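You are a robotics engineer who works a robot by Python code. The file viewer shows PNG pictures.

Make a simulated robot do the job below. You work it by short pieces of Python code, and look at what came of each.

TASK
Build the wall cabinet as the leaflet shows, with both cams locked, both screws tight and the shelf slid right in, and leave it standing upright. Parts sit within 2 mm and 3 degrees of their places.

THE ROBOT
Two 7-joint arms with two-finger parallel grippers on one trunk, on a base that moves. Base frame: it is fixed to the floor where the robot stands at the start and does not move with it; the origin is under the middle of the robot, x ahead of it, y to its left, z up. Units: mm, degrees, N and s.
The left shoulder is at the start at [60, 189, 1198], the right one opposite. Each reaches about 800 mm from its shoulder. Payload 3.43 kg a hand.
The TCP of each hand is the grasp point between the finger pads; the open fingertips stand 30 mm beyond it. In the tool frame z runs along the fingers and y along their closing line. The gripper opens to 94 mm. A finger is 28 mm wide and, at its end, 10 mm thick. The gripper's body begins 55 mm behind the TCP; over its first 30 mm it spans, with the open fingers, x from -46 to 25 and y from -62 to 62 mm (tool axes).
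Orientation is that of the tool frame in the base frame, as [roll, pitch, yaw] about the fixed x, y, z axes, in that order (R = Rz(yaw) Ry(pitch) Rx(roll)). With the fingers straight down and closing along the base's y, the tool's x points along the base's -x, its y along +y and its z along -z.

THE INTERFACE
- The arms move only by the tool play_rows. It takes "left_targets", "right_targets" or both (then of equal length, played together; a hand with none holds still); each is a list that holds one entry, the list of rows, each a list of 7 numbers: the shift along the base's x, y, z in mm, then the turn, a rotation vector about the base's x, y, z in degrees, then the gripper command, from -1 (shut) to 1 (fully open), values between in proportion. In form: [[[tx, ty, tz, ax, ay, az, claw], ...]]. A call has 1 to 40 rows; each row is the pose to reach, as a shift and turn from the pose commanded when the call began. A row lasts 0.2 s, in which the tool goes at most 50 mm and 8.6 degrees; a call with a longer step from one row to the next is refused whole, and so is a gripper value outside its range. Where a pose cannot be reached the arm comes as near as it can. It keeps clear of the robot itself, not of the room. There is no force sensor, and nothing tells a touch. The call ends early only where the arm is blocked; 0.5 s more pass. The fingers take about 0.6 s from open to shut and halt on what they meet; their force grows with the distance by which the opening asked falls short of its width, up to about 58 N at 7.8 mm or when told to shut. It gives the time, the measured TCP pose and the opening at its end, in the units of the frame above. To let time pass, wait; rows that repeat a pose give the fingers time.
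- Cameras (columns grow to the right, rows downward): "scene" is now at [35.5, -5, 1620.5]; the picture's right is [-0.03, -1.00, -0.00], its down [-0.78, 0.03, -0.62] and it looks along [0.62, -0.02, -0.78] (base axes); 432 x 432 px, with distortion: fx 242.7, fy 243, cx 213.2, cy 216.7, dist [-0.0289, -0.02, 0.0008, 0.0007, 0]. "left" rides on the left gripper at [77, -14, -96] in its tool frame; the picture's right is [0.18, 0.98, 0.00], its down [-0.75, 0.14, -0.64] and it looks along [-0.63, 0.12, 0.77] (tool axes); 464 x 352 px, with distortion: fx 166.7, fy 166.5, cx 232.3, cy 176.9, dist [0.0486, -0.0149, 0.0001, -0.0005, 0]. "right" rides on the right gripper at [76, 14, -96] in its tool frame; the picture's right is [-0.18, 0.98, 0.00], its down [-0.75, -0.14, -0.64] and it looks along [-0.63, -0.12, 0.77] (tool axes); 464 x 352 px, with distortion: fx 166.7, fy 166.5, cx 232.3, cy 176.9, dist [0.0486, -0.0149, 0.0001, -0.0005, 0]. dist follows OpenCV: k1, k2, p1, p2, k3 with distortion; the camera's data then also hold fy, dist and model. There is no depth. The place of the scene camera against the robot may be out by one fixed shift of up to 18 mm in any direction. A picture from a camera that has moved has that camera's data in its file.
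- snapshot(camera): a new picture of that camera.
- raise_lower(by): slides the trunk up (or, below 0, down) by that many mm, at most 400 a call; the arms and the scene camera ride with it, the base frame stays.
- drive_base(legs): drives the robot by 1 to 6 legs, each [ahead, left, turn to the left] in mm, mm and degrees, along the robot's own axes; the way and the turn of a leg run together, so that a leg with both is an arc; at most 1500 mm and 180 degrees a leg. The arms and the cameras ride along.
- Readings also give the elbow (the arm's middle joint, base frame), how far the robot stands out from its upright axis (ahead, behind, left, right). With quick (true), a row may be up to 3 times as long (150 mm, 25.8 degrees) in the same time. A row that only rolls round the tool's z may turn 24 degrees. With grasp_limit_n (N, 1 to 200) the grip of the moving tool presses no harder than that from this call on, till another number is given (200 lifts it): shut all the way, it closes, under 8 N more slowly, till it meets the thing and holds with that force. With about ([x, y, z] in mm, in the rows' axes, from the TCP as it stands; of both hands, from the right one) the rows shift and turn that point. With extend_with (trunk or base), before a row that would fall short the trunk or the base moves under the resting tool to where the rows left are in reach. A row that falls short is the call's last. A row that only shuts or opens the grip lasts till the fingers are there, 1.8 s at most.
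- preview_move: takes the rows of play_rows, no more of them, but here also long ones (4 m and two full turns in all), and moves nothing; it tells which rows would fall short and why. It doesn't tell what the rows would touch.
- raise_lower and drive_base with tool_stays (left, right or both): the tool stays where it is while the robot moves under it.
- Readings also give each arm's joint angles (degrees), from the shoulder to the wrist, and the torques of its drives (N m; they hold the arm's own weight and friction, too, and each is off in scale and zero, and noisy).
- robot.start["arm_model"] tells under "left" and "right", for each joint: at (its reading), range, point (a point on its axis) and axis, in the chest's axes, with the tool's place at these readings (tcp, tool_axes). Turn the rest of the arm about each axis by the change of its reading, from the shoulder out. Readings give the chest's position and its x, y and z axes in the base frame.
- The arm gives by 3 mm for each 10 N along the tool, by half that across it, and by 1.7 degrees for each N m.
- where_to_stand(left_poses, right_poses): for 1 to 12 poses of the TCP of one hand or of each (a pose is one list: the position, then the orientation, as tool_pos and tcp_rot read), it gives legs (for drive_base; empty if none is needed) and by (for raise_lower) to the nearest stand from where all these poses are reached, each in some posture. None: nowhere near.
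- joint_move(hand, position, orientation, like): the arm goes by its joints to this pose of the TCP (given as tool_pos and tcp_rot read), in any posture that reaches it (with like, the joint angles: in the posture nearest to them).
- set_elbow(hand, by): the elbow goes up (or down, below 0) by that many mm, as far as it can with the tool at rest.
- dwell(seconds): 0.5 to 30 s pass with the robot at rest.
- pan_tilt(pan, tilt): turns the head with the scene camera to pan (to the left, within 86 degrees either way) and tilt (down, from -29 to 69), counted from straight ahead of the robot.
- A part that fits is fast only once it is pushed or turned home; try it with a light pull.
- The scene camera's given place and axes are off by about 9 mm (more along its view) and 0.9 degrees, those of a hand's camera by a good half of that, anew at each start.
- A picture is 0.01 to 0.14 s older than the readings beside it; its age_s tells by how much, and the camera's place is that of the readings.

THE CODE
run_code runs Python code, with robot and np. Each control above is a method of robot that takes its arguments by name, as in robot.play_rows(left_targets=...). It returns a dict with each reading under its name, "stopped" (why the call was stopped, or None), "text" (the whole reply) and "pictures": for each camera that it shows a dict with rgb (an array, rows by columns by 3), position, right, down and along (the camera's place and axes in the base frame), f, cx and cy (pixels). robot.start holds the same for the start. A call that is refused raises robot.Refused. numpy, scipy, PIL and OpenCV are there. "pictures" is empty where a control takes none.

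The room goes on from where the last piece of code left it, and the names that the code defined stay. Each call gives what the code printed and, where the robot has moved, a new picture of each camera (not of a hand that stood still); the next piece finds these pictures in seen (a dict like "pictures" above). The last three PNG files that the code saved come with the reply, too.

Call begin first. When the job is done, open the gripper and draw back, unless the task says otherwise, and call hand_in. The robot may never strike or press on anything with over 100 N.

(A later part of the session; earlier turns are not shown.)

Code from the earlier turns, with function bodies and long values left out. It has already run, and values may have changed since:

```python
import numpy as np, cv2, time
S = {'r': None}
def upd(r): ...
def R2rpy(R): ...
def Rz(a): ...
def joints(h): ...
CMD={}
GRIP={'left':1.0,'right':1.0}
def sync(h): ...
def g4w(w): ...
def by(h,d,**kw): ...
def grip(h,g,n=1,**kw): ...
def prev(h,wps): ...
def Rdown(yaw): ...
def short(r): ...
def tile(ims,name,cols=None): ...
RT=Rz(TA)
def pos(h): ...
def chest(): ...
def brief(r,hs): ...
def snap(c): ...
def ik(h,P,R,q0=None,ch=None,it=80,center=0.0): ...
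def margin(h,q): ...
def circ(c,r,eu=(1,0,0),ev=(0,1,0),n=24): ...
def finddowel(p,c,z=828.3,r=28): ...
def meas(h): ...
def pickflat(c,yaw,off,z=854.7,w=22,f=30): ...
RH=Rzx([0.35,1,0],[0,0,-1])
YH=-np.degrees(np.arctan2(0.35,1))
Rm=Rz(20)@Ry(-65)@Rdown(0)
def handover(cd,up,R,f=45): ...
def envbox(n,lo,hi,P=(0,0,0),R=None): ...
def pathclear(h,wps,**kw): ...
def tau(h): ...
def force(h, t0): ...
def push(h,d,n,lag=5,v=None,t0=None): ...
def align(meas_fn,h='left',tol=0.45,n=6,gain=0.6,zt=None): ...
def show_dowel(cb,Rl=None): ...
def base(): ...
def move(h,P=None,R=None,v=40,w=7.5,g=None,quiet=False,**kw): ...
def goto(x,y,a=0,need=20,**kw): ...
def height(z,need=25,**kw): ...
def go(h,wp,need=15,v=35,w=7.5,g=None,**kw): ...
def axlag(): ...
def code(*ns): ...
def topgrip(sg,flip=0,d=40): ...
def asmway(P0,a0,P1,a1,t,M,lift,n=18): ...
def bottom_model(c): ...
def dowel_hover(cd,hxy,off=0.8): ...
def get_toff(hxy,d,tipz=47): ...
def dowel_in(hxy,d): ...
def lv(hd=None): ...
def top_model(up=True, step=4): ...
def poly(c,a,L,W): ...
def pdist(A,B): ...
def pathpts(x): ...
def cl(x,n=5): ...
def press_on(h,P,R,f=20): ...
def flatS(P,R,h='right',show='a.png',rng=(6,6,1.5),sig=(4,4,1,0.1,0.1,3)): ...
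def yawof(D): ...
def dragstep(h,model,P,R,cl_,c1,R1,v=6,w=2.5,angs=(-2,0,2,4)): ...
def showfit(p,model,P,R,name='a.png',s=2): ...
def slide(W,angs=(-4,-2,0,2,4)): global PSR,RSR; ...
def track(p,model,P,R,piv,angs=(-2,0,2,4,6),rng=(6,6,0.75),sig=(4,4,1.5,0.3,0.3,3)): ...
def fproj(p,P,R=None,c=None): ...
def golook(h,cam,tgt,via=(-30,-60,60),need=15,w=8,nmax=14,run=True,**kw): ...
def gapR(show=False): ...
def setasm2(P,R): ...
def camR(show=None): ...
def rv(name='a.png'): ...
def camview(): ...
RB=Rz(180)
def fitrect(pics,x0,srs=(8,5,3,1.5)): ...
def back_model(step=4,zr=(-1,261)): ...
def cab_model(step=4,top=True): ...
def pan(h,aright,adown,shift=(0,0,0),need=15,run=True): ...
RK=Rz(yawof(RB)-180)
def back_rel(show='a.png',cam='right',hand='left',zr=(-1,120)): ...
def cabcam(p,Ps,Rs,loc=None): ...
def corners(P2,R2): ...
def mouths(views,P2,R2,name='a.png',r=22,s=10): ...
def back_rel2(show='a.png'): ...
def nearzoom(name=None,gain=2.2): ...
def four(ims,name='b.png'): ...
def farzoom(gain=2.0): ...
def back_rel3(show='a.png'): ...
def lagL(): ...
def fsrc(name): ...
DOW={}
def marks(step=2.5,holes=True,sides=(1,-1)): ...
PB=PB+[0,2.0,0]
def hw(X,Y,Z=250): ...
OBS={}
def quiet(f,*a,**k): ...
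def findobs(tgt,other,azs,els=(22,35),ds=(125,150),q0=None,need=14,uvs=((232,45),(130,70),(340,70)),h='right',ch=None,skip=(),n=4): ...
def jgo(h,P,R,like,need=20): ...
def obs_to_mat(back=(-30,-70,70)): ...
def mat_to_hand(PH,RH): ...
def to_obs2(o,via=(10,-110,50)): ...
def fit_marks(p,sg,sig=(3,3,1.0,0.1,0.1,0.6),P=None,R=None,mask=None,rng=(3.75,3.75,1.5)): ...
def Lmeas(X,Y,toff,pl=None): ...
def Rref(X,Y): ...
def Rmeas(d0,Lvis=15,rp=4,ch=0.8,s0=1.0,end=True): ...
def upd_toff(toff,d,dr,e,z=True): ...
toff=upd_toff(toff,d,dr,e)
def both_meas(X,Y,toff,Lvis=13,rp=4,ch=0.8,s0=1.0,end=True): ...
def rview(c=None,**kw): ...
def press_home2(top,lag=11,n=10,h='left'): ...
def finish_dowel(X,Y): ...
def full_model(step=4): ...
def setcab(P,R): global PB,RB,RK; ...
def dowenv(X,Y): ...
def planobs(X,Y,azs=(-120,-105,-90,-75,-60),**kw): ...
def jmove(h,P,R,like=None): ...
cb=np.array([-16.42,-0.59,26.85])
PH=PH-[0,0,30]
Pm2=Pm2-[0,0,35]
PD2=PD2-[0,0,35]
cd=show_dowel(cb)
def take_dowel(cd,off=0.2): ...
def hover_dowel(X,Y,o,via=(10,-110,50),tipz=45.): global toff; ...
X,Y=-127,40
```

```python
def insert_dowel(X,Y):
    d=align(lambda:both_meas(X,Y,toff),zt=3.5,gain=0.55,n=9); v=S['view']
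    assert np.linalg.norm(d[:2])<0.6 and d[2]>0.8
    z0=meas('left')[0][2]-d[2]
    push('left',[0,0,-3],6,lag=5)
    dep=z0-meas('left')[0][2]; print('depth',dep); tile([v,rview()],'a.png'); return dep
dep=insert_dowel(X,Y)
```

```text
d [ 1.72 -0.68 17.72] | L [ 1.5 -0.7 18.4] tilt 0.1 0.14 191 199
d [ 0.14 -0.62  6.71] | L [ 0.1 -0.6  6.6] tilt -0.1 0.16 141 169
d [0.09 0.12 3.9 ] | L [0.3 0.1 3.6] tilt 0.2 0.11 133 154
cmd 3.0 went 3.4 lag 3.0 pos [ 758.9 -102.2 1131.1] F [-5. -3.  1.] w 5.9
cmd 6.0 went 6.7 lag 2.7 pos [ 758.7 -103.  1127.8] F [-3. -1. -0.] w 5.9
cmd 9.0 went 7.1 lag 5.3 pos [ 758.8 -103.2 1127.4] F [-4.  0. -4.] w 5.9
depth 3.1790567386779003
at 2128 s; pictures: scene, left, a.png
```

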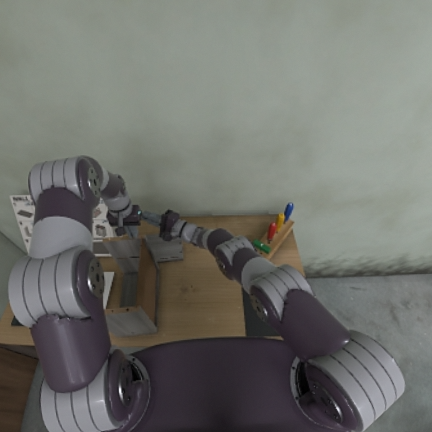

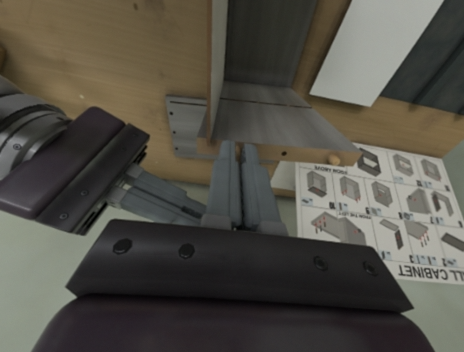

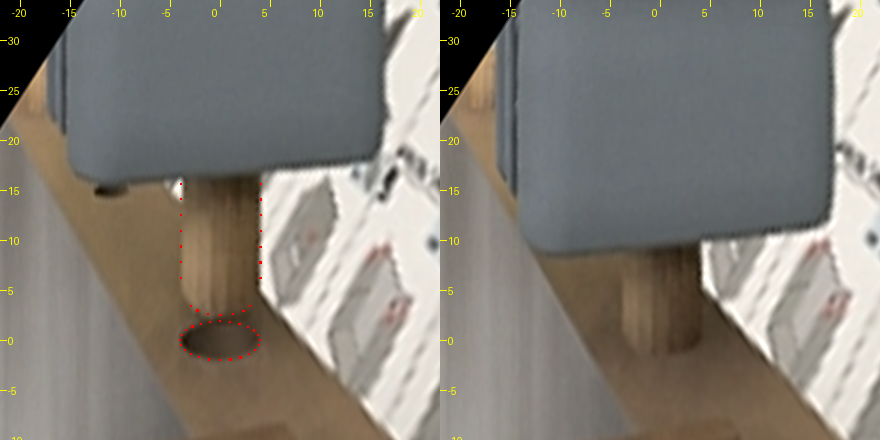

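```python
def push_to(h,z,lagmax=8,step=3,l0=None,n=8):
    t0=tau(h); l0=(meas(h)[0][2]-CMD[h][0][2]) if l0 is None else l0; out=[]
    for k in range(n):
        P=meas(h)[0]
        if P[2]<z+0.8 or P[2]-CMD[h][0][2]-l0>lagmax: break
        by(h,[0,0,-step],v=step/2,quiet=True); P=meas(h)[0]; out.append((round(float(P[2]),1),round(float(P[2]-CMD[h][0][2]-l0),1),round(-force(h,t0)[2])))
    print(out); return P[2]
def finger_press(X,Y,htop,dy=4.5,fmax=43,hmin=8.6):
    # one fingertip of the shut left hand on the dowel's top
    h='left'; grip(h,-1,3,quiet=True,grasp_limit_n=200)
    tf=np.array([0,0.4-dy,28.])
    for k in range(4):
        d=quiet(Lmeas,X,Y,tf); e=np.array([0,0,htop+4])-d
        if np.linalg.norm(e[:2])<0.9 and abs(e[2])<1.5: break
        by(h,e*[0.7,0.7,0.85],v=6,quiet=True)
    print('start',d.round(1)); P0=meas(h)[0]; t0=tau(h); C0=CMD[h][0].copy(); zt=P0[2]-d[2]; out=[]
    try:
        for k in range(16):
            P=meas(h)[0]; dl=(P0-P)[:2]; dl=np.where(np.abs(dl)>1.2,dl*0.4,0)
            by(h,[dl[0],dl[1],-3],v=1.5,quiet=True); P=meas(h)[0]; F=-force(h,t0)[2]; w=S['r']['left_grip_width']
            out.append((round(float(P[2]-zt),1),round(F),round(float((P-P0)[2]-(CMD[h][0]-C0)[2]),1),(P-P0)[:2].round().tolist(),w))
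            if F>fmax or w>1.2 or P[2]-zt<hmin-0.6: break
    except RuntimeError: pass
    print(*out,sep='\n')
    if S['r']['left_grip_width']>1.2: grip(h,g4w(18),3,quiet=True)
    lag=max(0,meas(h)[0][2]-CMD[h][0][2]); move(h,np.r_[C0[:2],CMD[h][0][2]+lag],v=3,quiet=True); by(h,[0,0,35],v=8,quiet=True)
def finish_dowel(X,Y,dep):
    l=meas('left')[0][2]-CMD['left'][0][2]
    by('left',[0,0,max(0,l-2)],v=3,quiet=True); grip('left',g4w(16),3,quiet=True); by('left',[0,0,28],v=12,quiet=True)
    c=S['c']; v1=rview(pts=np.r_[circ(c,4)[0],circ(c+[0,0,30-dep],3.2)[0]]); DOW[X,Y]=1
    finger_press(X,Y,30-dep)
    dowenv(X,Y); pr=Rref(X,Y); c=S['c']; v2=rview(pts=np.r_[circ(c,4)[0],circ(c+[0,0,9],3.2)[0]]); tile([v1,v2],'a.png')
z0=1127.4+3.2
dep=z0-push_to('left',z0-10,lagmax=8,l0=3.0); print(dep)
finish_dowel(X,Y,dep)
```

```text
[(1125.2, 3.1, 5), (1122.8, 3.7, 8), (1119.8, 3.7, 5)]
10.829950978114766
start [ 0.7  0.2 23.4]
(22.0, 5, 1.6, [0.0, -1.0], 0.1)
(22.2, 7, 4.7, [1.0, -1.0], 0.1)
(22.4, 17, 7.9, [1.0, -1.0], 0.1)
(20.9, 21, 9.5, [1.0, -1.0], 0.1)
(19.1, 23, 10.7, [1.0, -1.0], 0.1)
(17.8, 26, 12.4, [0.0, -1.0], 0.1)
(16.3, 30, 13.8, [1.0, -0.0], 0.1)
(14.9, 31, 15.4, [1.0, -1.0], 0.1)
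(13.1, 34, 16.7, [1.0, -2.0], 0.1)
(12.9, 37, 19.4, [1.0, -1.0], 0.1)
(11.4, 40, 20.9, [0.0, -1.0], 0.1)
(10.2, 46, 22.7, [0.0, -2.0], 0.1)
Rref [-1.5 -2.9 -3.2] 146 155 0.11 hole [ 0.17 -0.53  0.  ] 3.481449478415034
at 2147 s; pictures: scene, left, a.png
```

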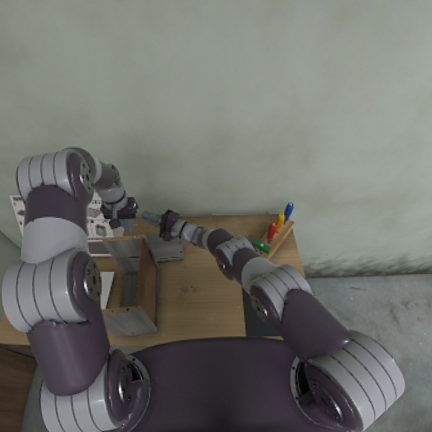

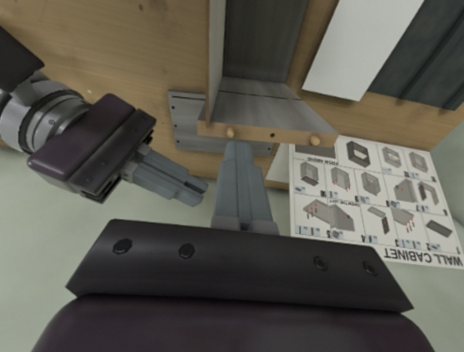

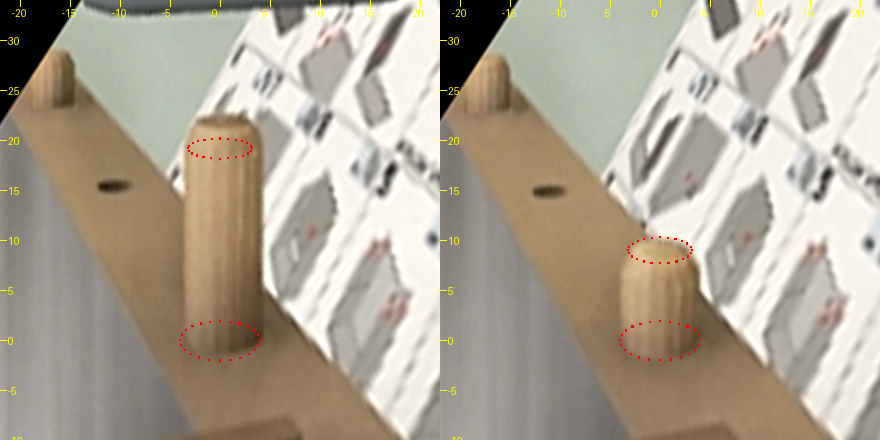

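```python
def fetch_dowel(c0,want=0):
    move('right',[c0[0]-10,c0[1],900],Rdown(0),g=g4w(50),quiet=True)
    p=snap('right'); c,a,sz=finddowel(p,c0)
    a=(a-want+90)%180-90+want; print('dowel',c,round(a,1),sz)
    if abs(a)>30: move('right',np.r_[c,900],Rdown(a),quiet=True)
    p1=pickflat(c,a,16); cb=p1['tR'].T@(np.r_[c,828.3]-p1['tp']); print('in hand',cb)
    assert 5<S['r']['right_grip_width']<8
    mat_to_hand(PH,RH)
    return cb
go('left',[(np.array([660,-90,1240.]),Rdown(0))],g=g4w(26),need=10)
obs_to_mat(back=(10,-110,50))
cb=fetch_dowel((601,-633),want=90)
go('left',[(np.array([630,-200,1280.]),Rdown(YH))],g=g4w(26))
cd=show_dowel(cb); print(cd)
planobs(127,-50,azs=(-135,-120,-105,-90,-75,-60,-50))
```

```text
(42.9, 'dow-127_40') margin 14 [ 15.  17.  25.  98.  -0.  40. -16.] 
t=2148.2 left: pos [ 659.5  -88.9 1243.8] err [-0.5  1.1  3.8] rerr [-0.3 -0.   0.1] w 25.9 q [ 16.  17.  24.  98.   0.  41. -16.] 
(39.7, 'tools') margin 22 [ -6.   4.  59. 115. -14. -64.   0.] 
t=2153.1 right: pos [ 683.5 -482.8 1224.3] err [ 0.5  0.2 -0.7] rerr [0.2 0.1 0.2] w 4.4 q [ -6.   5.  58. 116. -13. -64.   0.] 
jclear (87.2, 'tools')
t=2155.2 right: pos [ 602.3 -572.4 1195.5] err [-0.7  0.6  0.5] rerr [-0.1  0.   0. ] w 4.4 q [  1.  10.  34. 113.  -0.  23.   0.] 
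dowel [ 601.28 -632.71] 90.6 [30.38  9.34]
t=2165.2 right: pos [ 602.  -646.4  856.1] err [ 0.4  0.9 -0.3] rerr [ 0.2  0.  -0. ] w 5.9 q [ 15.  76.  35.  72.  -5.  -3. -99.] 
t=2166.2 right: pos [ 601.8 -647.4  896.4] err [ 0.3 -0.   0. ] rerr [ 0.2 -0.1 -0. ] w 5.9 q [  15.   67.   38.   78.   -5.   -3. -100.] 
in hand [-14.63   0.36  27.29]
jclear (84.6, 'tools')
t=2172.3 right: pos [ 681.6 -482.9 1224.2] err [-1.4  0.1 -0.8] rerr [-0.1  0.2 -0.1] w 5.9 q [ -6.  11.  52. 120. -12. -67.  -1.] 
(132.7, 'tools') margin 22 [-15.  36.  60.  90. -55. -93.  -4.] 
t=2174.2 right: pos [ 612.2 -308.8 1192.9] err [-1.9 -0.4 -1.1] rerr [-0.3  0.3 -0.3] w 5.9 q [-15.  35.  60.  91. -54. -93.  -5.] 
(70.3, 'hand') margin 13 [ -2.   7.  23. 108.  -0.  42. -18.] 
t=2175.9 left: pos [ 629.7 -199.5 1282.6] err [-0.3  0.5  2.6] rerr [ 0.2 -0.2  0.2] w 25.9 q [ -2.   7.  23. 108.  -0.  42. -18.] 
[ 620.87 -284.59 1208.46]
   27 (-135, 35, 150) [ 433. -104. 1062.] z [ 0.76  0.14 -0.64] x [0.64 0.04 0.77] [-92.  57.  40.  55. 105. -52. 149.] (29.7, 'hand') (130, 70)
   25 (-60, 35, 150) [ 577.  -27. 1154.] z [-0.52  0.84 -0.13] x [-0.85 -0.52  0.04] [-43.  88.   9.  34. -87. -76. 141.] (16.0, 'hand') (130, 70)
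   25 (-135, 35, 150) [ 525. -120. 1139.] z [ 0.75  0.64 -0.13] x [-0.61  0.76  0.24] [-77.  46.  56.  71.  38. -77. 100.] (19.4, 'sR') (130, 70)
   24 (-105, 35, 150) [ 433. -109. 1073.] z [ 0.39  0.42 -0.82] x [0.9  0.01 0.43] [-81.  25.  80.  44.  93. -19. 157.] (34.5, 'hand') (130, 70)
at 2177 s; pictures: scene, right, left, a.png
```

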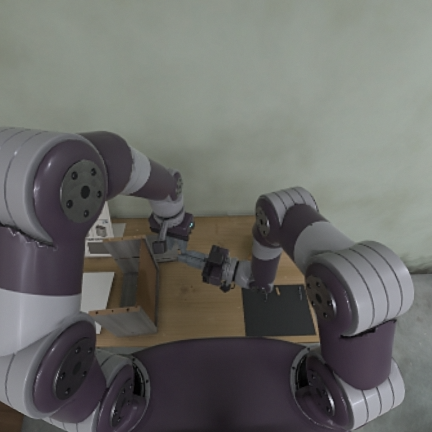

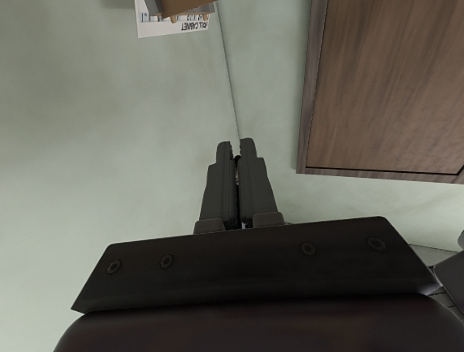

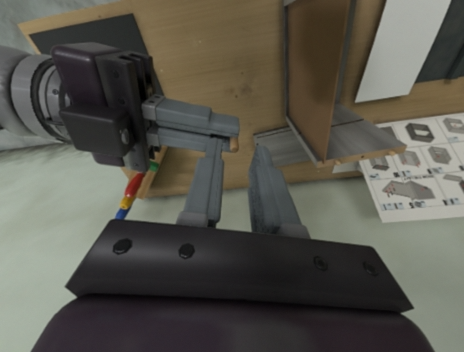

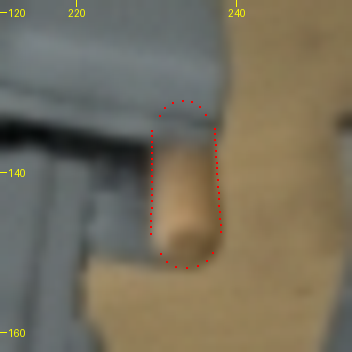

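```python
def planobs(X,Y,yaw=0,azs=(-120,-105,-90,-75,-60),**kw):
    P=hw(X,Y)+[0,0,44]; q,e1,e2=ik('left',P,Rdown(yaw),joints('left'),center=10); print('left',q.round(),margin('left',q))
    OBS[X,Y]=findobs(hw(X,Y)+[0,0,5],(P,Rdown(yaw),q,16),azs,q0=np.array([-40,65,50,55,-30,-80,115.]),**kw)
planobs(127,-50,-35,azs=(-145,-135,-125,-115,-105),els=(25,35),ds=(140,170),n=8)
for o in OBS[127,-50][:8]:
    wp=[(o[4]+[10,-110,50],o[5]),(o[4],o[5])]; print(prev('right',wp))
```

```text
left [ 37.  15.  41. 117.  -0.   7. -73.] 29.830797738656273
   35 (-145, 35, 170) [ 428. -118. 1078.] z [ 0.22  0.62 -0.75] x [-0.41  0.76  0.51] [-75.  38.  47.  86.   7. -31. 138.] (31.0, 'arm') (340, 70)
   35 (-145, 25, 170) [ 425. -108. 1058.] z [ 0.32  0.73 -0.6 ] x [-0.4   0.68  0.61] [-79.  45.  50.  81.  13. -49. 139.] (28.9, 'sR') (340, 70)
   32 (-145, 25, 170) [ 442. -126. 1067.] z [ 0.34  0.61 -0.72] x [-0.6   0.73  0.34] [-77.  40.  48.  85.  19. -38. 116.] (26.4, 'sR') (340, 70)
   31 (-145, 35, 170) [ 411.  -98. 1074.] z [ 0.24  0.74 -0.63] x [-0.16  0.67  0.72] [-79.  41.  50.  82.   8. -44. 157.] (31.2, 'arm') (340, 70)
   30 (-145, 25, 140) [ 431.  -72. 1044.] z [ 0.34  0.82 -0.46] x [-0.18  0.53  0.83] [-79.  55.  50.  69.  12. -57. 157.] (22.8, 'sR') (340, 70)
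   30 (-135, 25, 170) [ 445. -125. 1060.] z [ 0.19  0.74 -0.64] x [-0.58  0.61  0.54] [-70.  43.  50.  84.  -5. -48. 135.] (22.4, 'sR') (340, 70)
   28 (-125, 35, 170) [ 529. -130. 1148.] z [ 0.65  0.75 -0.14] x [-0.71  0.65  0.27] [-71.  43.  56.  79.  22. -80. 105.] (22.9, 'sR') (130, 70)
   27 (-145, 25, 140) [ 433.  -80. 1041.] z [ 0.84  0.07 -0.53] x [ 0.53 -0.18  0.83] [-94.  74.  33.  37. 110. -65. 153.] (27.7, 'sR') (130, 70)
right hand would fall short: row 2, 3, 4 (row 2: the arm would meet the robot's body; short by 63.0 mm and 44.0 degrees; no clear posture reaches the last pose from here; it does with the base -71.0 mm ahead and 71.0 to the left; it does with the tool turned by [4.0, 11.0, 10.0] degrees about the base axes; with extend_with the robot looks for a place from which the rows are in reach)
right hand would fall short: row 2, 3, 4 (row 2: the arm would meet the robot's body; short by 62.0 mm and 41.0 degrees; no clear posture reaches the last pose from here; it does with the base -71.0 mm ahead and 71.0 to the left; it does with the tool turned by [7.0, -10.0, -9.0] degrees about the base axes; with extend_with the robot looks for a place from which the rows are in reach)
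right hand would fall short: row 2, 3, 4 (row 2: the arm would meet the robot's body; short by 54.0 mm and 36.0 degrees; no clear posture reaches the last pose from here; it does with the base -71.0 mm ahead and 71.0 to the left; it does with the tool turned by [-20.0, 20.0, 10.0] degrees about the base axes; with extend_with the robot looks for a place from which the rows are in reach)
right hand would fall short: row 2, 3, 4 (row 2: the arm would meet the robot's body; short by 73.0 mm and 51.0 degrees; no clear posture reaches the last pose from here; it does with the base -71.0 mm ahead and 71.0 to the left; it does with the tool turned by [-7.0, 20.0, 22.0] degrees about the base axes; with extend_with the robot looks for a place from which the rows are in reach)
right hand would fall short: row 2, 3, 4 (row 2: the arm would meet the robot's body; short by 53.0 mm and 36.0 degrees; the last pose is in reach with the trunk moved by -650.0 mm; with extend_with the robot looks for a place from which the rows are in reach)
right hand would fall short: row 2, 3, 4 (row 2: the arm would meet the robot's body; short by 31.0 mm and 22.0 degrees; the last pose is in reach with the trunk moved by -250.0 mm; with extend_with the robot looks for a place from which the rows are in reach)
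right hand would fall short: row 2, 3 (row 2: the arm would meet the robot's body; short by 26.0 mm and 28.0 degrees; the last pose is in reach with the trunk moved by -150.0 mm; with extend_with the robot looks for a place from which the rows are in reach)
right hand would fall short: row 2, 3, 4 (row 2: the arm would meet the robot's body; short by 30.0 mm and 20.0 degrees; the last pose is in reach with the trunk moved by -450.0 mm; with extend_with the robot looks for a place from which the rows are in reach)
at 2177 s; pictures: scene
```

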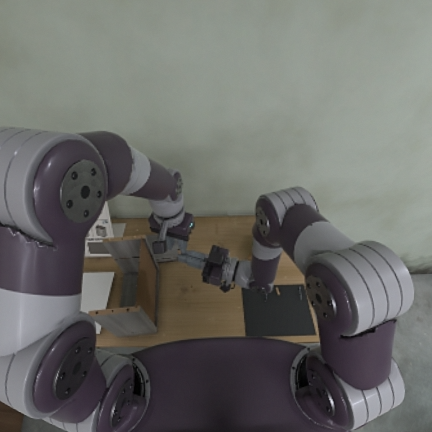

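```python
take_dowel(cd,0.1)
go('right',[(Pm2,Rm)]); jgo('right',PD2,Rdown(0),[0,10,20,115,0,35,0])
cb4=fetch_dowel((650,-638))
fsrc('goto'); fsrc('ridecheck')
```

```text
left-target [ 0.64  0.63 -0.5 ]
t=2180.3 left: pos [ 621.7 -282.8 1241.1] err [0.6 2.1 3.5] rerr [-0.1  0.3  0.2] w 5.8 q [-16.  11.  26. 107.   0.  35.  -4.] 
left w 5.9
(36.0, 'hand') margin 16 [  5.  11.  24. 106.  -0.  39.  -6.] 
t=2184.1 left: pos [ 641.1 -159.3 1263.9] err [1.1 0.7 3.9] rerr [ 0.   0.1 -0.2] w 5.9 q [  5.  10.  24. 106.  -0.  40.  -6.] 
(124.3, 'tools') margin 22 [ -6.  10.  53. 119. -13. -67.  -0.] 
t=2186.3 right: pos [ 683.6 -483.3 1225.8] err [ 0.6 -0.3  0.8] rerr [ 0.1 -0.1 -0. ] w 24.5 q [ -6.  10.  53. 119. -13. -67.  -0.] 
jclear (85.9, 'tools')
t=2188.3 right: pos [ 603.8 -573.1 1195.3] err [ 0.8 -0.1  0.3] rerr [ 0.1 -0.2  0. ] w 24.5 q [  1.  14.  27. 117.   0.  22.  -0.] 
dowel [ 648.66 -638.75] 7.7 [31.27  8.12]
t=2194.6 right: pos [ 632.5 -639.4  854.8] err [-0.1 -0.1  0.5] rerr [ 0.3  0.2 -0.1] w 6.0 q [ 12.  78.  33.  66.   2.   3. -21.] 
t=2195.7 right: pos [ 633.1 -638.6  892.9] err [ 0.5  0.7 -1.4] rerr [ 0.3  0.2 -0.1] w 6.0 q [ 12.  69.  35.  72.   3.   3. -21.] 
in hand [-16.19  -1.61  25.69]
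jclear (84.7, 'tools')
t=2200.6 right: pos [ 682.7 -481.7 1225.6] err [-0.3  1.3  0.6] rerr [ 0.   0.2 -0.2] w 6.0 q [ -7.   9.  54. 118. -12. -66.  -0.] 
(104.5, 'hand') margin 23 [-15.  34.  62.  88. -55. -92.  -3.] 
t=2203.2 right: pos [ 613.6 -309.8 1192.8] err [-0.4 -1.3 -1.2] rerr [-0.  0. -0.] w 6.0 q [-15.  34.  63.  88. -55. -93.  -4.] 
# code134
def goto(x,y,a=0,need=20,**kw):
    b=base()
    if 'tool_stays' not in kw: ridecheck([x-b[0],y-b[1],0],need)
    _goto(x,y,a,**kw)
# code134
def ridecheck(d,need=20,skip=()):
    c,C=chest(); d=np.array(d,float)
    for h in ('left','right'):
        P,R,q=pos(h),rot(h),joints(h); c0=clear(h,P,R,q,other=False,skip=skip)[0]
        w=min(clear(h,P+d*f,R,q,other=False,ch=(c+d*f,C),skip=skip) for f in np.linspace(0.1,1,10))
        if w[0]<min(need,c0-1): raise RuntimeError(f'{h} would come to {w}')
at 2203 s; pictures: scene, right, left
```

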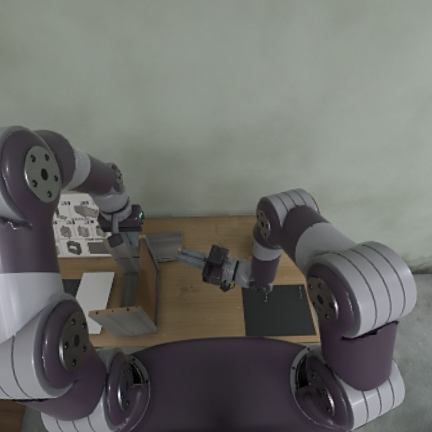

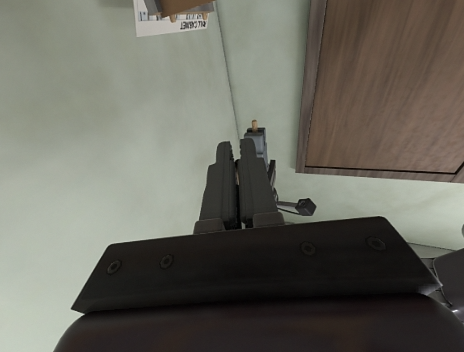

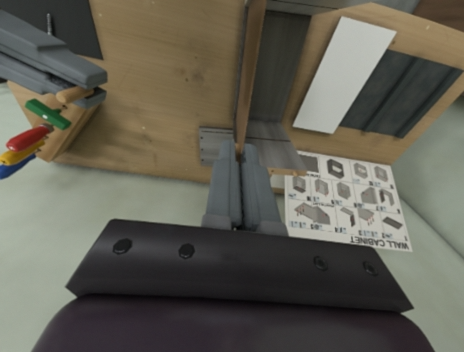

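```python
b0=base().copy(); goto(30,-350,0); print(base(),chest()[0])
DB=np.r_[base()[:2]-b0[:2],0]; print(DB)
def to_obs2(o,via=(10,-110,50)):
    go('right',[(o[4]+via,o[5]),(o[4],o[5])],need=10,v=25,g=GRIP['right'] if GRIP['right']<-0.99 else g4w(5))
planobs(127,-50,0,azs=(-120,-105,-90,-75),els=(22,32),ds=(135,160),n=6)
for o in OBS[127,-50][:4]:
    wp=[(o[4]+[10,-110,50],o[5]),(o[4],o[5])]; print(prev('right',wp)[:100])
```

```text
base [  30.8 -353.5   -0.7] None [] L [ 441. -137. 1263.] R [ 408. -287. 1192.]
[  30.81 -353.53   -0.7 ] [  31.09 -353.76 1385.7 ]
[-205.68   26.43    0.  ]
left [ 18.  39.  24.  86.  -0.  31. -17.] 24.017820464757357
   34 (-90, 22, 135) [ 433.  -95. 1069.] z [ 0.1   0.65 -0.75] x [0.99 0.   0.13] [-45.  46.  61.  34.  83.  24. 146.] (30.4, 'sR') (130, 70)
   30 (-90, 22, 160) [ 433. -118. 1078.] z [ 0.1   0.65 -0.75] x [0.99 0.   0.13] [-42.  40.  69.  33.  81.  25. 146.] (35.9, 'hand') (130, 70)
   29 (-90, 32, 160) [ 435. -121. 1090.] z [ 0.12  0.51 -0.85] x [0.98 0.05 0.17] [-45.  44.  44.  58.  70.  17. 154.] (31.0, 'hand') (130, 70)
   29 (-120, 32, 160) [ 419. -102. 1070.] z [ 0.55  0.34 -0.76] x [ 0.83 -0.16  0.53] [-60.  41.  66.  38.  85. -18. 152.] (36.2, 'hand') (130, 70)
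   26 (-120, 32, 135) [ 429.  -84. 1056.] z [ 0.55  0.34 -0.76] x [ 0.83 -0.16  0.53] [-60.  50.  55.  39.  86. -18. 151.] (22.3, 'hand') (130, 70)
   24 (-105, 32, 160) [ 554. -106. 1129.] z [ 0.18  0.83 -0.53] x [-0.98  0.14 -0.11] [-32.  66.  22.  53. -80. -38. 130.] (16.8, 'hand') (232, 45)
every row is in reach
every row is in reach
every row is in reach
every row is in reach
at 2206 s; pictures: scene, right, left
```

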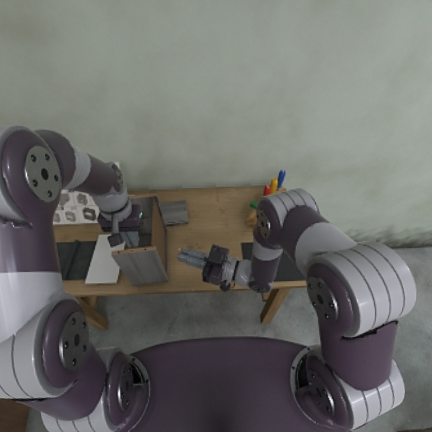

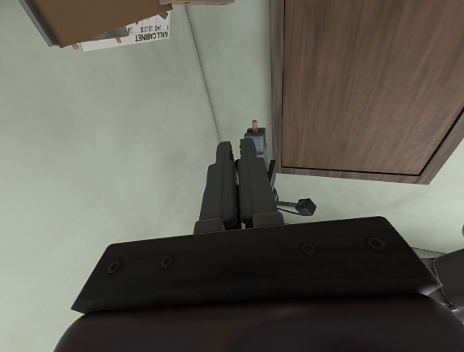

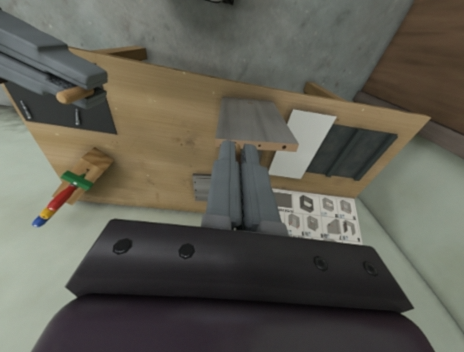

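```python
X,Y=127,-50
go('left',[(hw(X,Y)+[0,0,100],Rdown(0))])
for k in(0,1,5):
    o=OBS[X,Y][k]; wp=[(o[4]+[-20,-110,50],o[5]),(o[4],o[5])]; print(k,pathclear('right',wp,w=8),prev('right',wp)[:100])
```

```text
(69.0, 'sR') margin 16 [ 18.  32.  23.  87.  -0.  38. -17.] 
t=2207.1 left: pos [ 496.5  -33.8 1187.2] err [-2.5  1.9  0.7] rerr [ 0.2 -0.1  0.2] w 5.9 q [ 18.  31.  24.  88.  -0.  38. -18.] 
0 ((30.4, 'sR'), 'ikerr', 0.0, 'margin', 25, array([-44.,  52.,  43.,  54., -82., -24., -51.])) every row is in reach
1 ((46.4, 'sR'), 'ikerr', 0.0, 'margin', 25, array([-42.,  46.,  48.,  56., -80., -25., -54.])) every row is in reach
5 ((22.2, 'back'), 'ikerr', 0.0, 'margin', 25, array([-32.,  70.,  13.,  60., -78., -39., 128.])) every row is in reach
at 2207 s; pictures: scene, right, left
```

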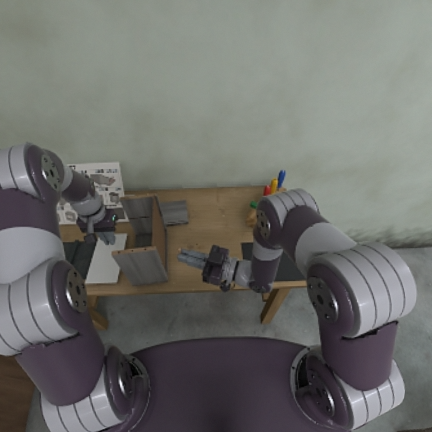

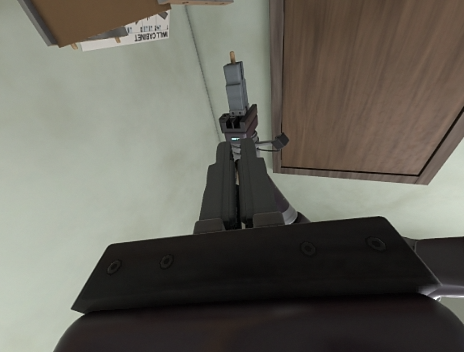

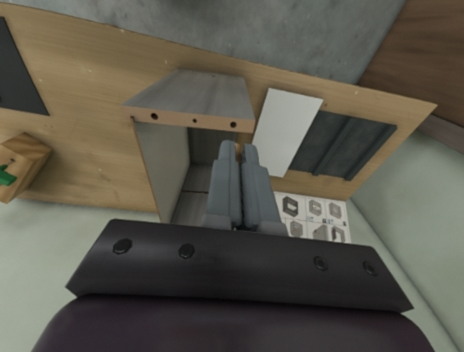

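```python
pl=snap('left'); P,R,i=fit_marks(pl,1,(4,4,0.7,0.1,0.1,1.5),rng=(7.5,7.5,0.75)); print(P-PB,yawof(R@RB.T),i)
def setcab(P,R):
    global PB,RB,RK
    yw=yawof(R); PB=np.r_[P[:2],836.5]; RB=Rz(yw); setasm2(PB,RB); envbox('back',(-124.5,63,0),(124.5,67,256),PB,RB); RK=RB@Rz(180)
    for k in DOW: dowenv(*k)
setcab(P,R)
hover_dowel(X,Y,OBS[X,Y][1],via=(-20,-110,50),tipz=46.)
```

```text
[-0.65  0.41 -0.5 ] -0.2544818332863011 {'n': 219, 'inl': 207, 'med': 0.1, 'sd': array([0.48, 0.53, 0.4 , 0.1 , 0.1 , 0.08])}
PB [629.35 -73.79 836.5 ] -175.15448187695543
(60.0, 'sR') margin 18 [ 18.  33.  24.  87.  -0.  37. -17.] 
t=2207.9 left: pos [ 495.3  -33.  1179. ] err [-3.3  1.7  1.5] rerr [ 0.2 -0.1  0.1] w 5.9 q [ 18.  32.  24.  87.  -0.  36. -18.] 
(45.7, 'sR') margin 25 [-42.  46.  48.  56. -80. -25. -54.] 
t=2212.6 right: pos [ 430.8 -119.3 1077.6] err [-2.  -1.2 -0.4] rerr [-0.1 -0.3  0.3] w 6.0 q [-42.  46.  47.  57. -80. -25. -55.] 
Rref [ 0.2 -2.8 -1.1] 204 222 0.11 hole [0.15 0.08 0.  ] 3.8136950047576805
L [-3.25 -0.44 45.98] 213 220 0.1
L [-1.88  0.36 19.63] 179 185 0.13
R lateral -2.9 e [ 1. -0.  0.] z 20.51 tilt 0.6 dr -0.0 0.14
toff [ 1.02  0.4  45.12]
at 2215 s; pictures: scene, right, left, b.png, a.png
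```

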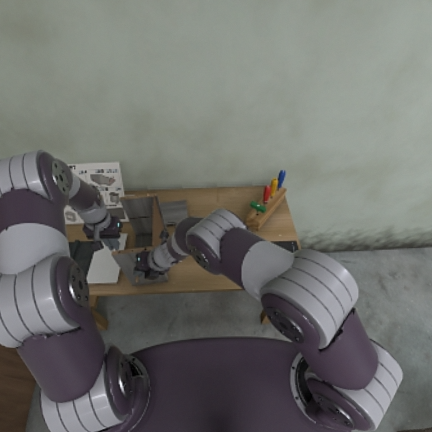

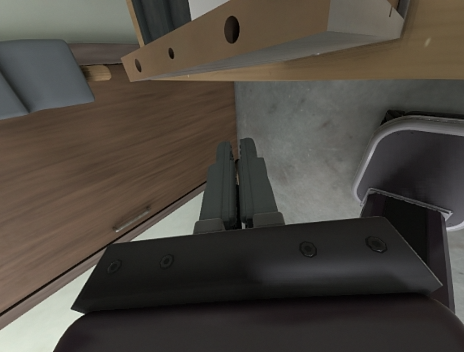

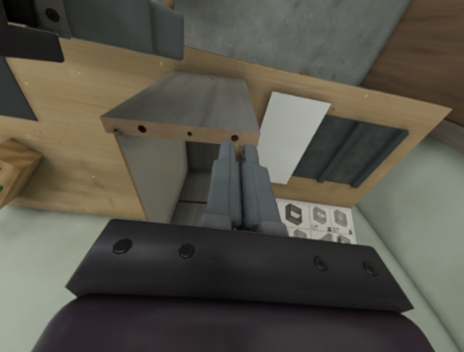

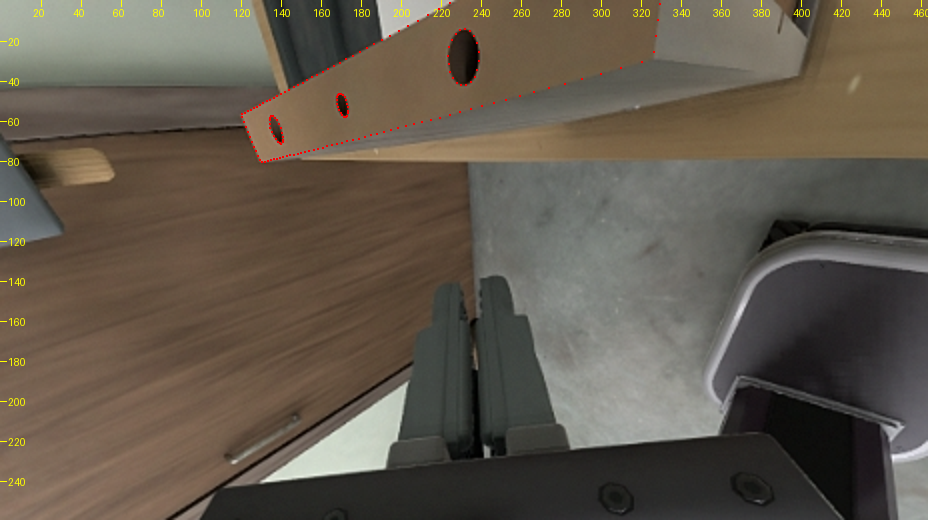

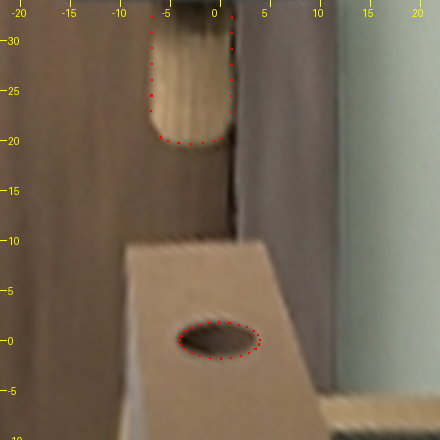

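```python
def insert_dowel(X,Y):
    d=align(lambda:both_meas(X,Y,toff),zt=3.5,gain=0.55,n=9); v=S['view']
    assert np.linalg.norm(d[:2])<0.6 and d[2]>0.8
    z0=meas('left')[0][2]-d[2]
    dep=z0-push_to('left',z0-9.5,lagmax=7); print('depth',dep); tile([v,rview()],'a.png'); return dep
dep=insert_dowel(X,Y)
```

```text
d [-2.45  0.27 20.41] | L [-2.9  0.3 20.5] tilt 0.4 0.14 217 229
d [-1.06  0.1   7.26] | L [-1.4  0.1  7.6] tilt -0.3 0.13 215 232
d [-0.93  0.36  3.93] | L [-1.3  0.4  3.6] tilt -0.3 0.12 214 232
d [0.18 0.4  3.6 ] | L [-0.2  0.4  3.5] tilt 0.7 0.15 201 220
[(1130.9, 0.9, 0), (1127.2, 0.2, -1), (1125.6, 1.6, 4), (1123.3, 2.2, 4), (1122.8, 4.8, 12), (1121.1, 6.1, 16), (1119.4, 7.3, 14)]
depth 10.068122381464718
at 2222 s; pictures: scene, left, a.png
```

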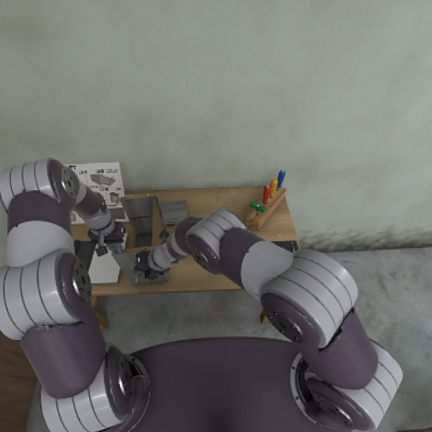

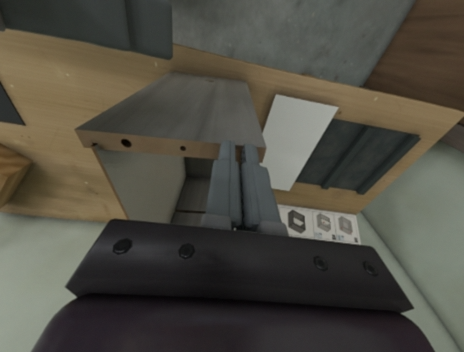

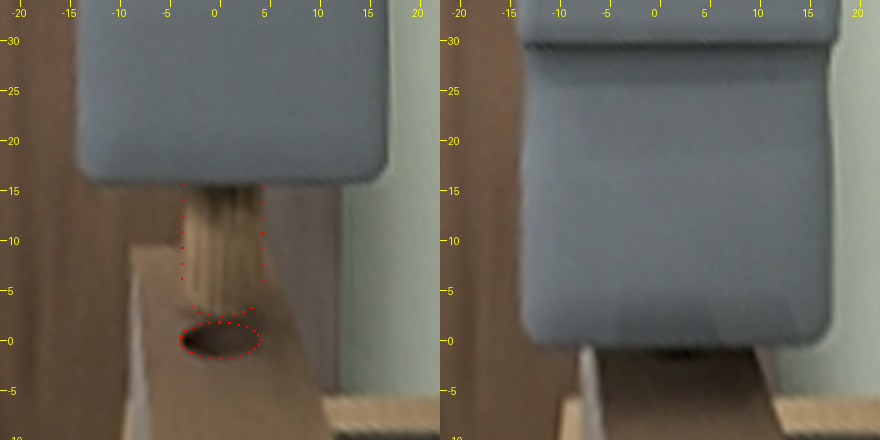

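```python
def finish_dowel(X,Y,dep):
    l=meas('left')[0][2]-CMD['left'][0][2]
    by('left',[0,0,max(0,l-2)],v=3,quiet=True); grip('left',g4w(16),3,quiet=True); by('left',[0,0,30],v=12,quiet=True)
    c=S['c']; v1=rview(pts=np.r_[circ(c,4)[0],circ(c+[0,0,30-dep],3.2)[0]]); DOW[X,Y]=1
    finger_press(X,Y,33-dep,fmax=42,hmin=9.3)
    dowenv(X,Y); pr=Rref(X,Y); c=S['c']; v2=rview(pts=np.r_[circ(c,4)[0],circ(c+[0,0,9],3.2)[0]]); tile([v1,v2],'a.png')
finish_dowel(X,Y,dep)
```

```text
start [-0.5 -0.4 27.2]
(25.2, 0, 1.0, [1.0, -0.0], 0.2)
(22.1, -1, 1.0, [1.0, -1.0], 0.2)
(21.0, 4, 2.9, [1.0, -1.0], 0.2)
(20.6, 14, 5.4, [1.0, -1.0], 0.2)
(20.5, 20, 8.3, [1.0, -1.0], 0.2)
(20.2, 21, 11.0, [1.0, -1.0], 0.2)
(17.7, 27, 11.5, [1.0, -1.0], 0.2)
(17.2, 30, 14.0, [2.0, -1.0], 0.2)
(15.8, 32, 15.6, [2.0, -1.0], 0.2)
(14.9, 35, 17.7, [2.0, -1.0], 0.2)
(12.8, 38, 18.6, [1.0, -1.0], 0.2)
(11.8, 43, 20.6, [1.0, -2.0], 0.2)
Rref [ 0.1 -1.7 -1.2] 197 204 0.09 hole [ 0.3  -0.51  0.  ] 3.6995362314591267
at 2240 s; pictures: scene, left, a.png
```

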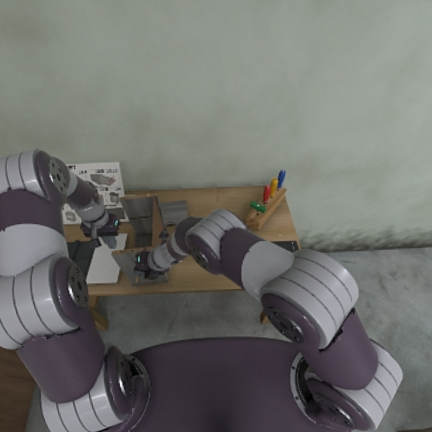

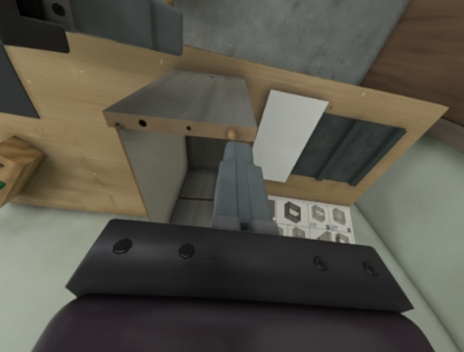

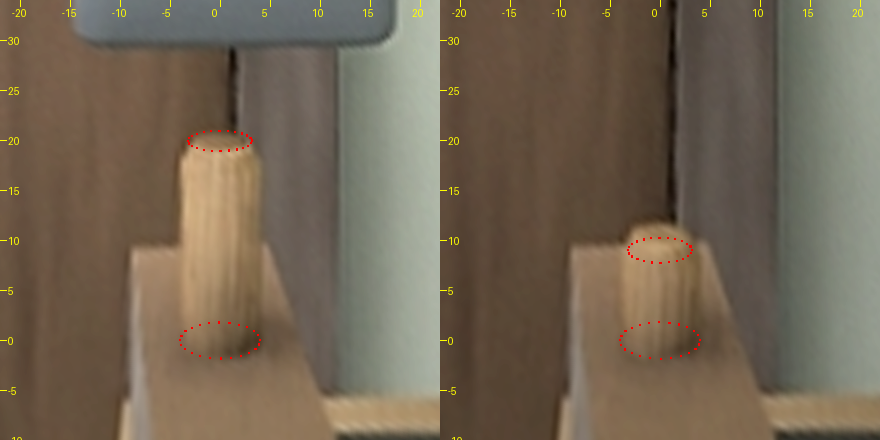

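```python
finger_press(X,Y,11,fmax=46,hmin=9.3)
pr=Rref(X,Y); c=S['c']; rview(pts=np.r_[circ(c,4)[0],circ(c+[0,0,9],3.2)[0]],res=0.06).save('a.png')
```

```text
start [ 0.2  0.3 13.8]
!! stopped in row 3 (left hand): the arm was blocked; the commanded pose is now the measured one []
t=2249.2 left: pos [ 506.1  -27.2 1123.2] err [0. 0. 0.] rerr [0. 0. 0.] w 0.2 q [ 19.  40.  26.  82.   1.  31. -19.] 
(12.4, 3, 1.6, [0.0, -0.0], 0.2)
(11.7, 11, 3.9, [-0.0, -1.0], 0.2)
(12.0, 15, 7.2, [1.0, -0.0], 0.2)
(11.9, 23, 10.1, [1.0, -0.0], 0.2)
(11.7, 27, 12.9, [1.0, 1.0], 0.2)
(11.7, 38, 15.9, [1.0, 1.0], 0.2)
(12.2, 43, 19.4, [1.0, 1.0], 0.2)
(9.7, 43, 19.9, [2.0, 1.0], 0.2)
Rref [ 0.4 -0.9 -1. ] 196 204 0.1 hole [ 0.14 -0.18  0.  ] 3.679411456271007
at 2251 s; pictures: scene, left, a.png
```

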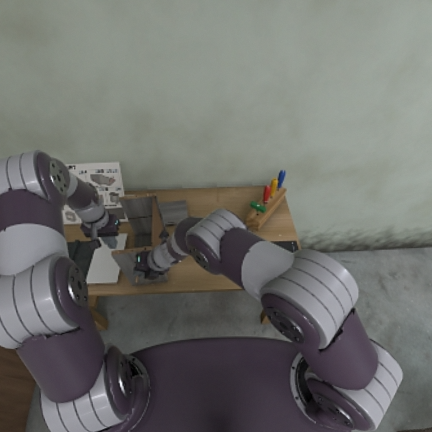

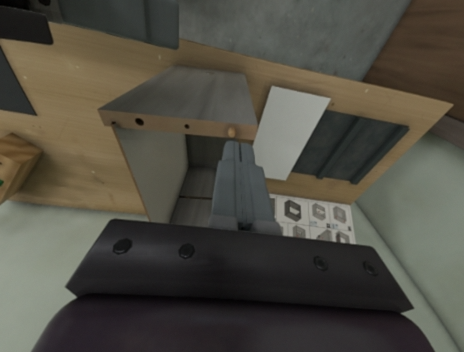

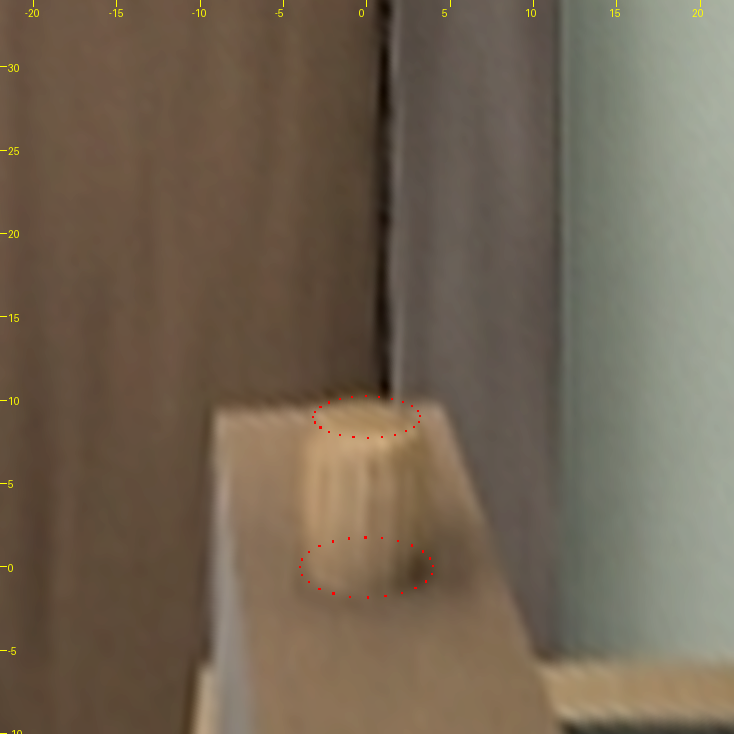

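```python
go('left',[(np.array([480,-60,1260.]),Rdown(0))],g=g4w(26),need=10)
PH4=PH+DB; P,R=CMD['right']
go('right',[(P+[-20,-110,50],R),(PH4+[0,-20,0],RH),(PH4,RH)])
go('left',[(np.array([630,-200,1280.])+DB,Rdown(YH))],g=g4w(26))
cd=show_dowel(cb4); print(cd)
planobs(127,40,0,azs=(-105,-90,-75),els=(22,32),ds=(135,160),n=6)
```

```text
(48.7, 'dow127_-50') margin 10 [ 15.  20.  21.  93.  -0.  45. -15.] 
t=2252.6 left: pos [ 477.2  -60.6 1255.7] err [-2.8 -0.6 -4.3] rerr [ 0.2 -0.2  0.2] w 26.0 q [ 16.  20.  22.  94.  -0.  44. -15.] 
(49.9, 'sR') margin 23 [-15.  36.  60.  89. -57. -92.  -3.] 
t=2257.3 right: pos [ 405.4 -282.4 1193.2] err [-3.  -0.4 -0.8] rerr [-0.2 -0.3  0.2] w 6.0 q [-15.  35.  60.  90. -56. -92.  -4.] 
(70.5, 'hand') margin 11 [ -1.   6.  24. 108.  -0.  42. -17.] 
t=2258.7 left: pos [ 420.4 -173.5 1279.1] err [-3.9  0.1 -0.9] rerr [-0.1  0.3 -0.2] w 26.0 q [ -1.   6.  25. 108.   0.  42. -18.] 
[ 415.6  -257.89 1210.65]
left [ 6. 37. 26. 87. -0. 30. -5.] 25.396199701557393
   41 (-105, 32, 160) [ 566. -205. 1126.] z [ 0.43  0.9  -0.11] x [-0.79  0.43  0.43] [-22.  64.  39.  56. -46. -69. 131.] (33.9, 'back') (130, 70)
   41 (-105, 22, 160) [ 566. -208. 1120.] z [0.41 0.91 0.07] x [-0.85  0.34  0.41] [-21.  74.  37.  48. -46. -79. 130.] (34.2, 'back') (130, 70)
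   40 (-105, 32, 160) [ 557. -217. 1103.] z [ 0.55  0.81 -0.18] x [-0.54  0.52  0.66] [-24.  61.  41.  63. -35. -67. 141.] (35.0, 'back') (130, 70)
   40 (-105, 22, 160) [ 559. -217. 1095.] z [ 0.53  0.85 -0.  ] x [-0.63  0.4   0.67] [-23.  72.  39.  53. -36. -77. 141.] (33.8, 'back') (130, 70)
   38 (-105, 22, 135) [ 569. -175. 1135.] z [0.25 0.96 0.1 ] x [-0.96  0.25  0.09] [-22.  79.  29.  41. -55. -78. 120.] (23.3, 'back') (130, 70)
   38 (-90, 22, 160) [ 583. -184. 1135.] z [0.06 0.99 0.09] x [-0.97  0.04  0.22] [-18.  96.   9.  34. -70. -80. 141.] (30.1, 'back') (130, 70)
at 2260 s; pictures: scene, right, left, a.png
```

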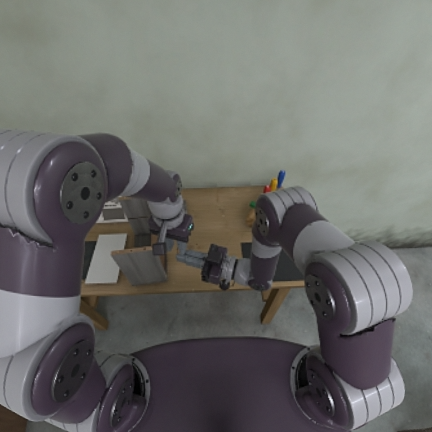

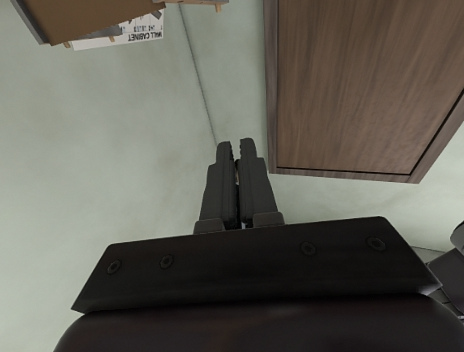

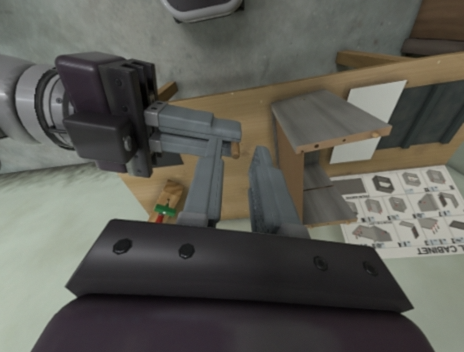

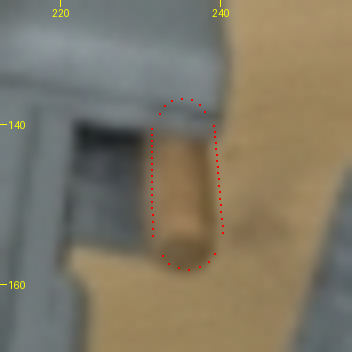

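```python
handover(cd+RH[:,2]*-0.6,32,Rdown(YH),f=200)
go('left',[(np.array([640,-160,1260.])+DB,Rdown(0))],need=5)
X,Y=127,40
hover_dowel(X,Y,OBS[X,Y][1],via=(-10,-110,40),tipz=45.5)
```

```text
left-target [ 1.35  2.38 -0.87]
t=2264.4 left: pos [ 416.9 -258.1 1241.9] err [-1.5 -0.5 -3.2] rerr [-0.2  0.3 -0.2] w 6.0 q [-15.  10.  27. 106.   0.  36.  -4.] 
left w 5.9
(42.4, 'hand') margin 16 [  6.  10.  26. 105.  -0.  39.  -5.] 
t=2267.7 left: pos [ 433.7 -131.8 1256.5] err [-0.7  1.8 -3.5] rerr [-0.   0.1  0.1] w 5.9 q [  6.  10.  26. 105.   0.  39.  -6.] 
(55.2, 'back') margin 17 [ 6. 31. 26. 88. -0. 36. -5.] 
t=2269.2 left: pos [ 505.1 -122.8 1175.9] err [-1.1  1.6 -1.1] rerr [-0.  -0.   0.1] w 6.0 q [ 6. 30. 26. 88.  0. 35. -6.] 
(28.1, 'back') margin 22 [-21.  79.  23.  60. -46. -81. 127.] 
t=2273.9 right: pos [ 562.9 -209.5 1120.4] err [-2.8 -1.3  0.7] rerr [-0.3 -0.4  0.2] w 4.6 q [-21.  78.  24.  60. -46. -82. 126.] 
Rref [-0.1 -2.5 -3.3] 229 235 0.09 hole [0.04 0.11 0.  ] 3.879575917687655
L [-3.49  1.83 44.97] 182 195 0.11
L [-0.07 -2.74 16.33] 158 168 0.11
R lateral -0.56 e [ 0.96 -0.28  0.  ] z 17.92 tilt -0.3 dr -0.0 0.09
toff [ 1.32  0.4  43.9 ]
at 2276 s; pictures: scene, right, left, b.png, a.png
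```

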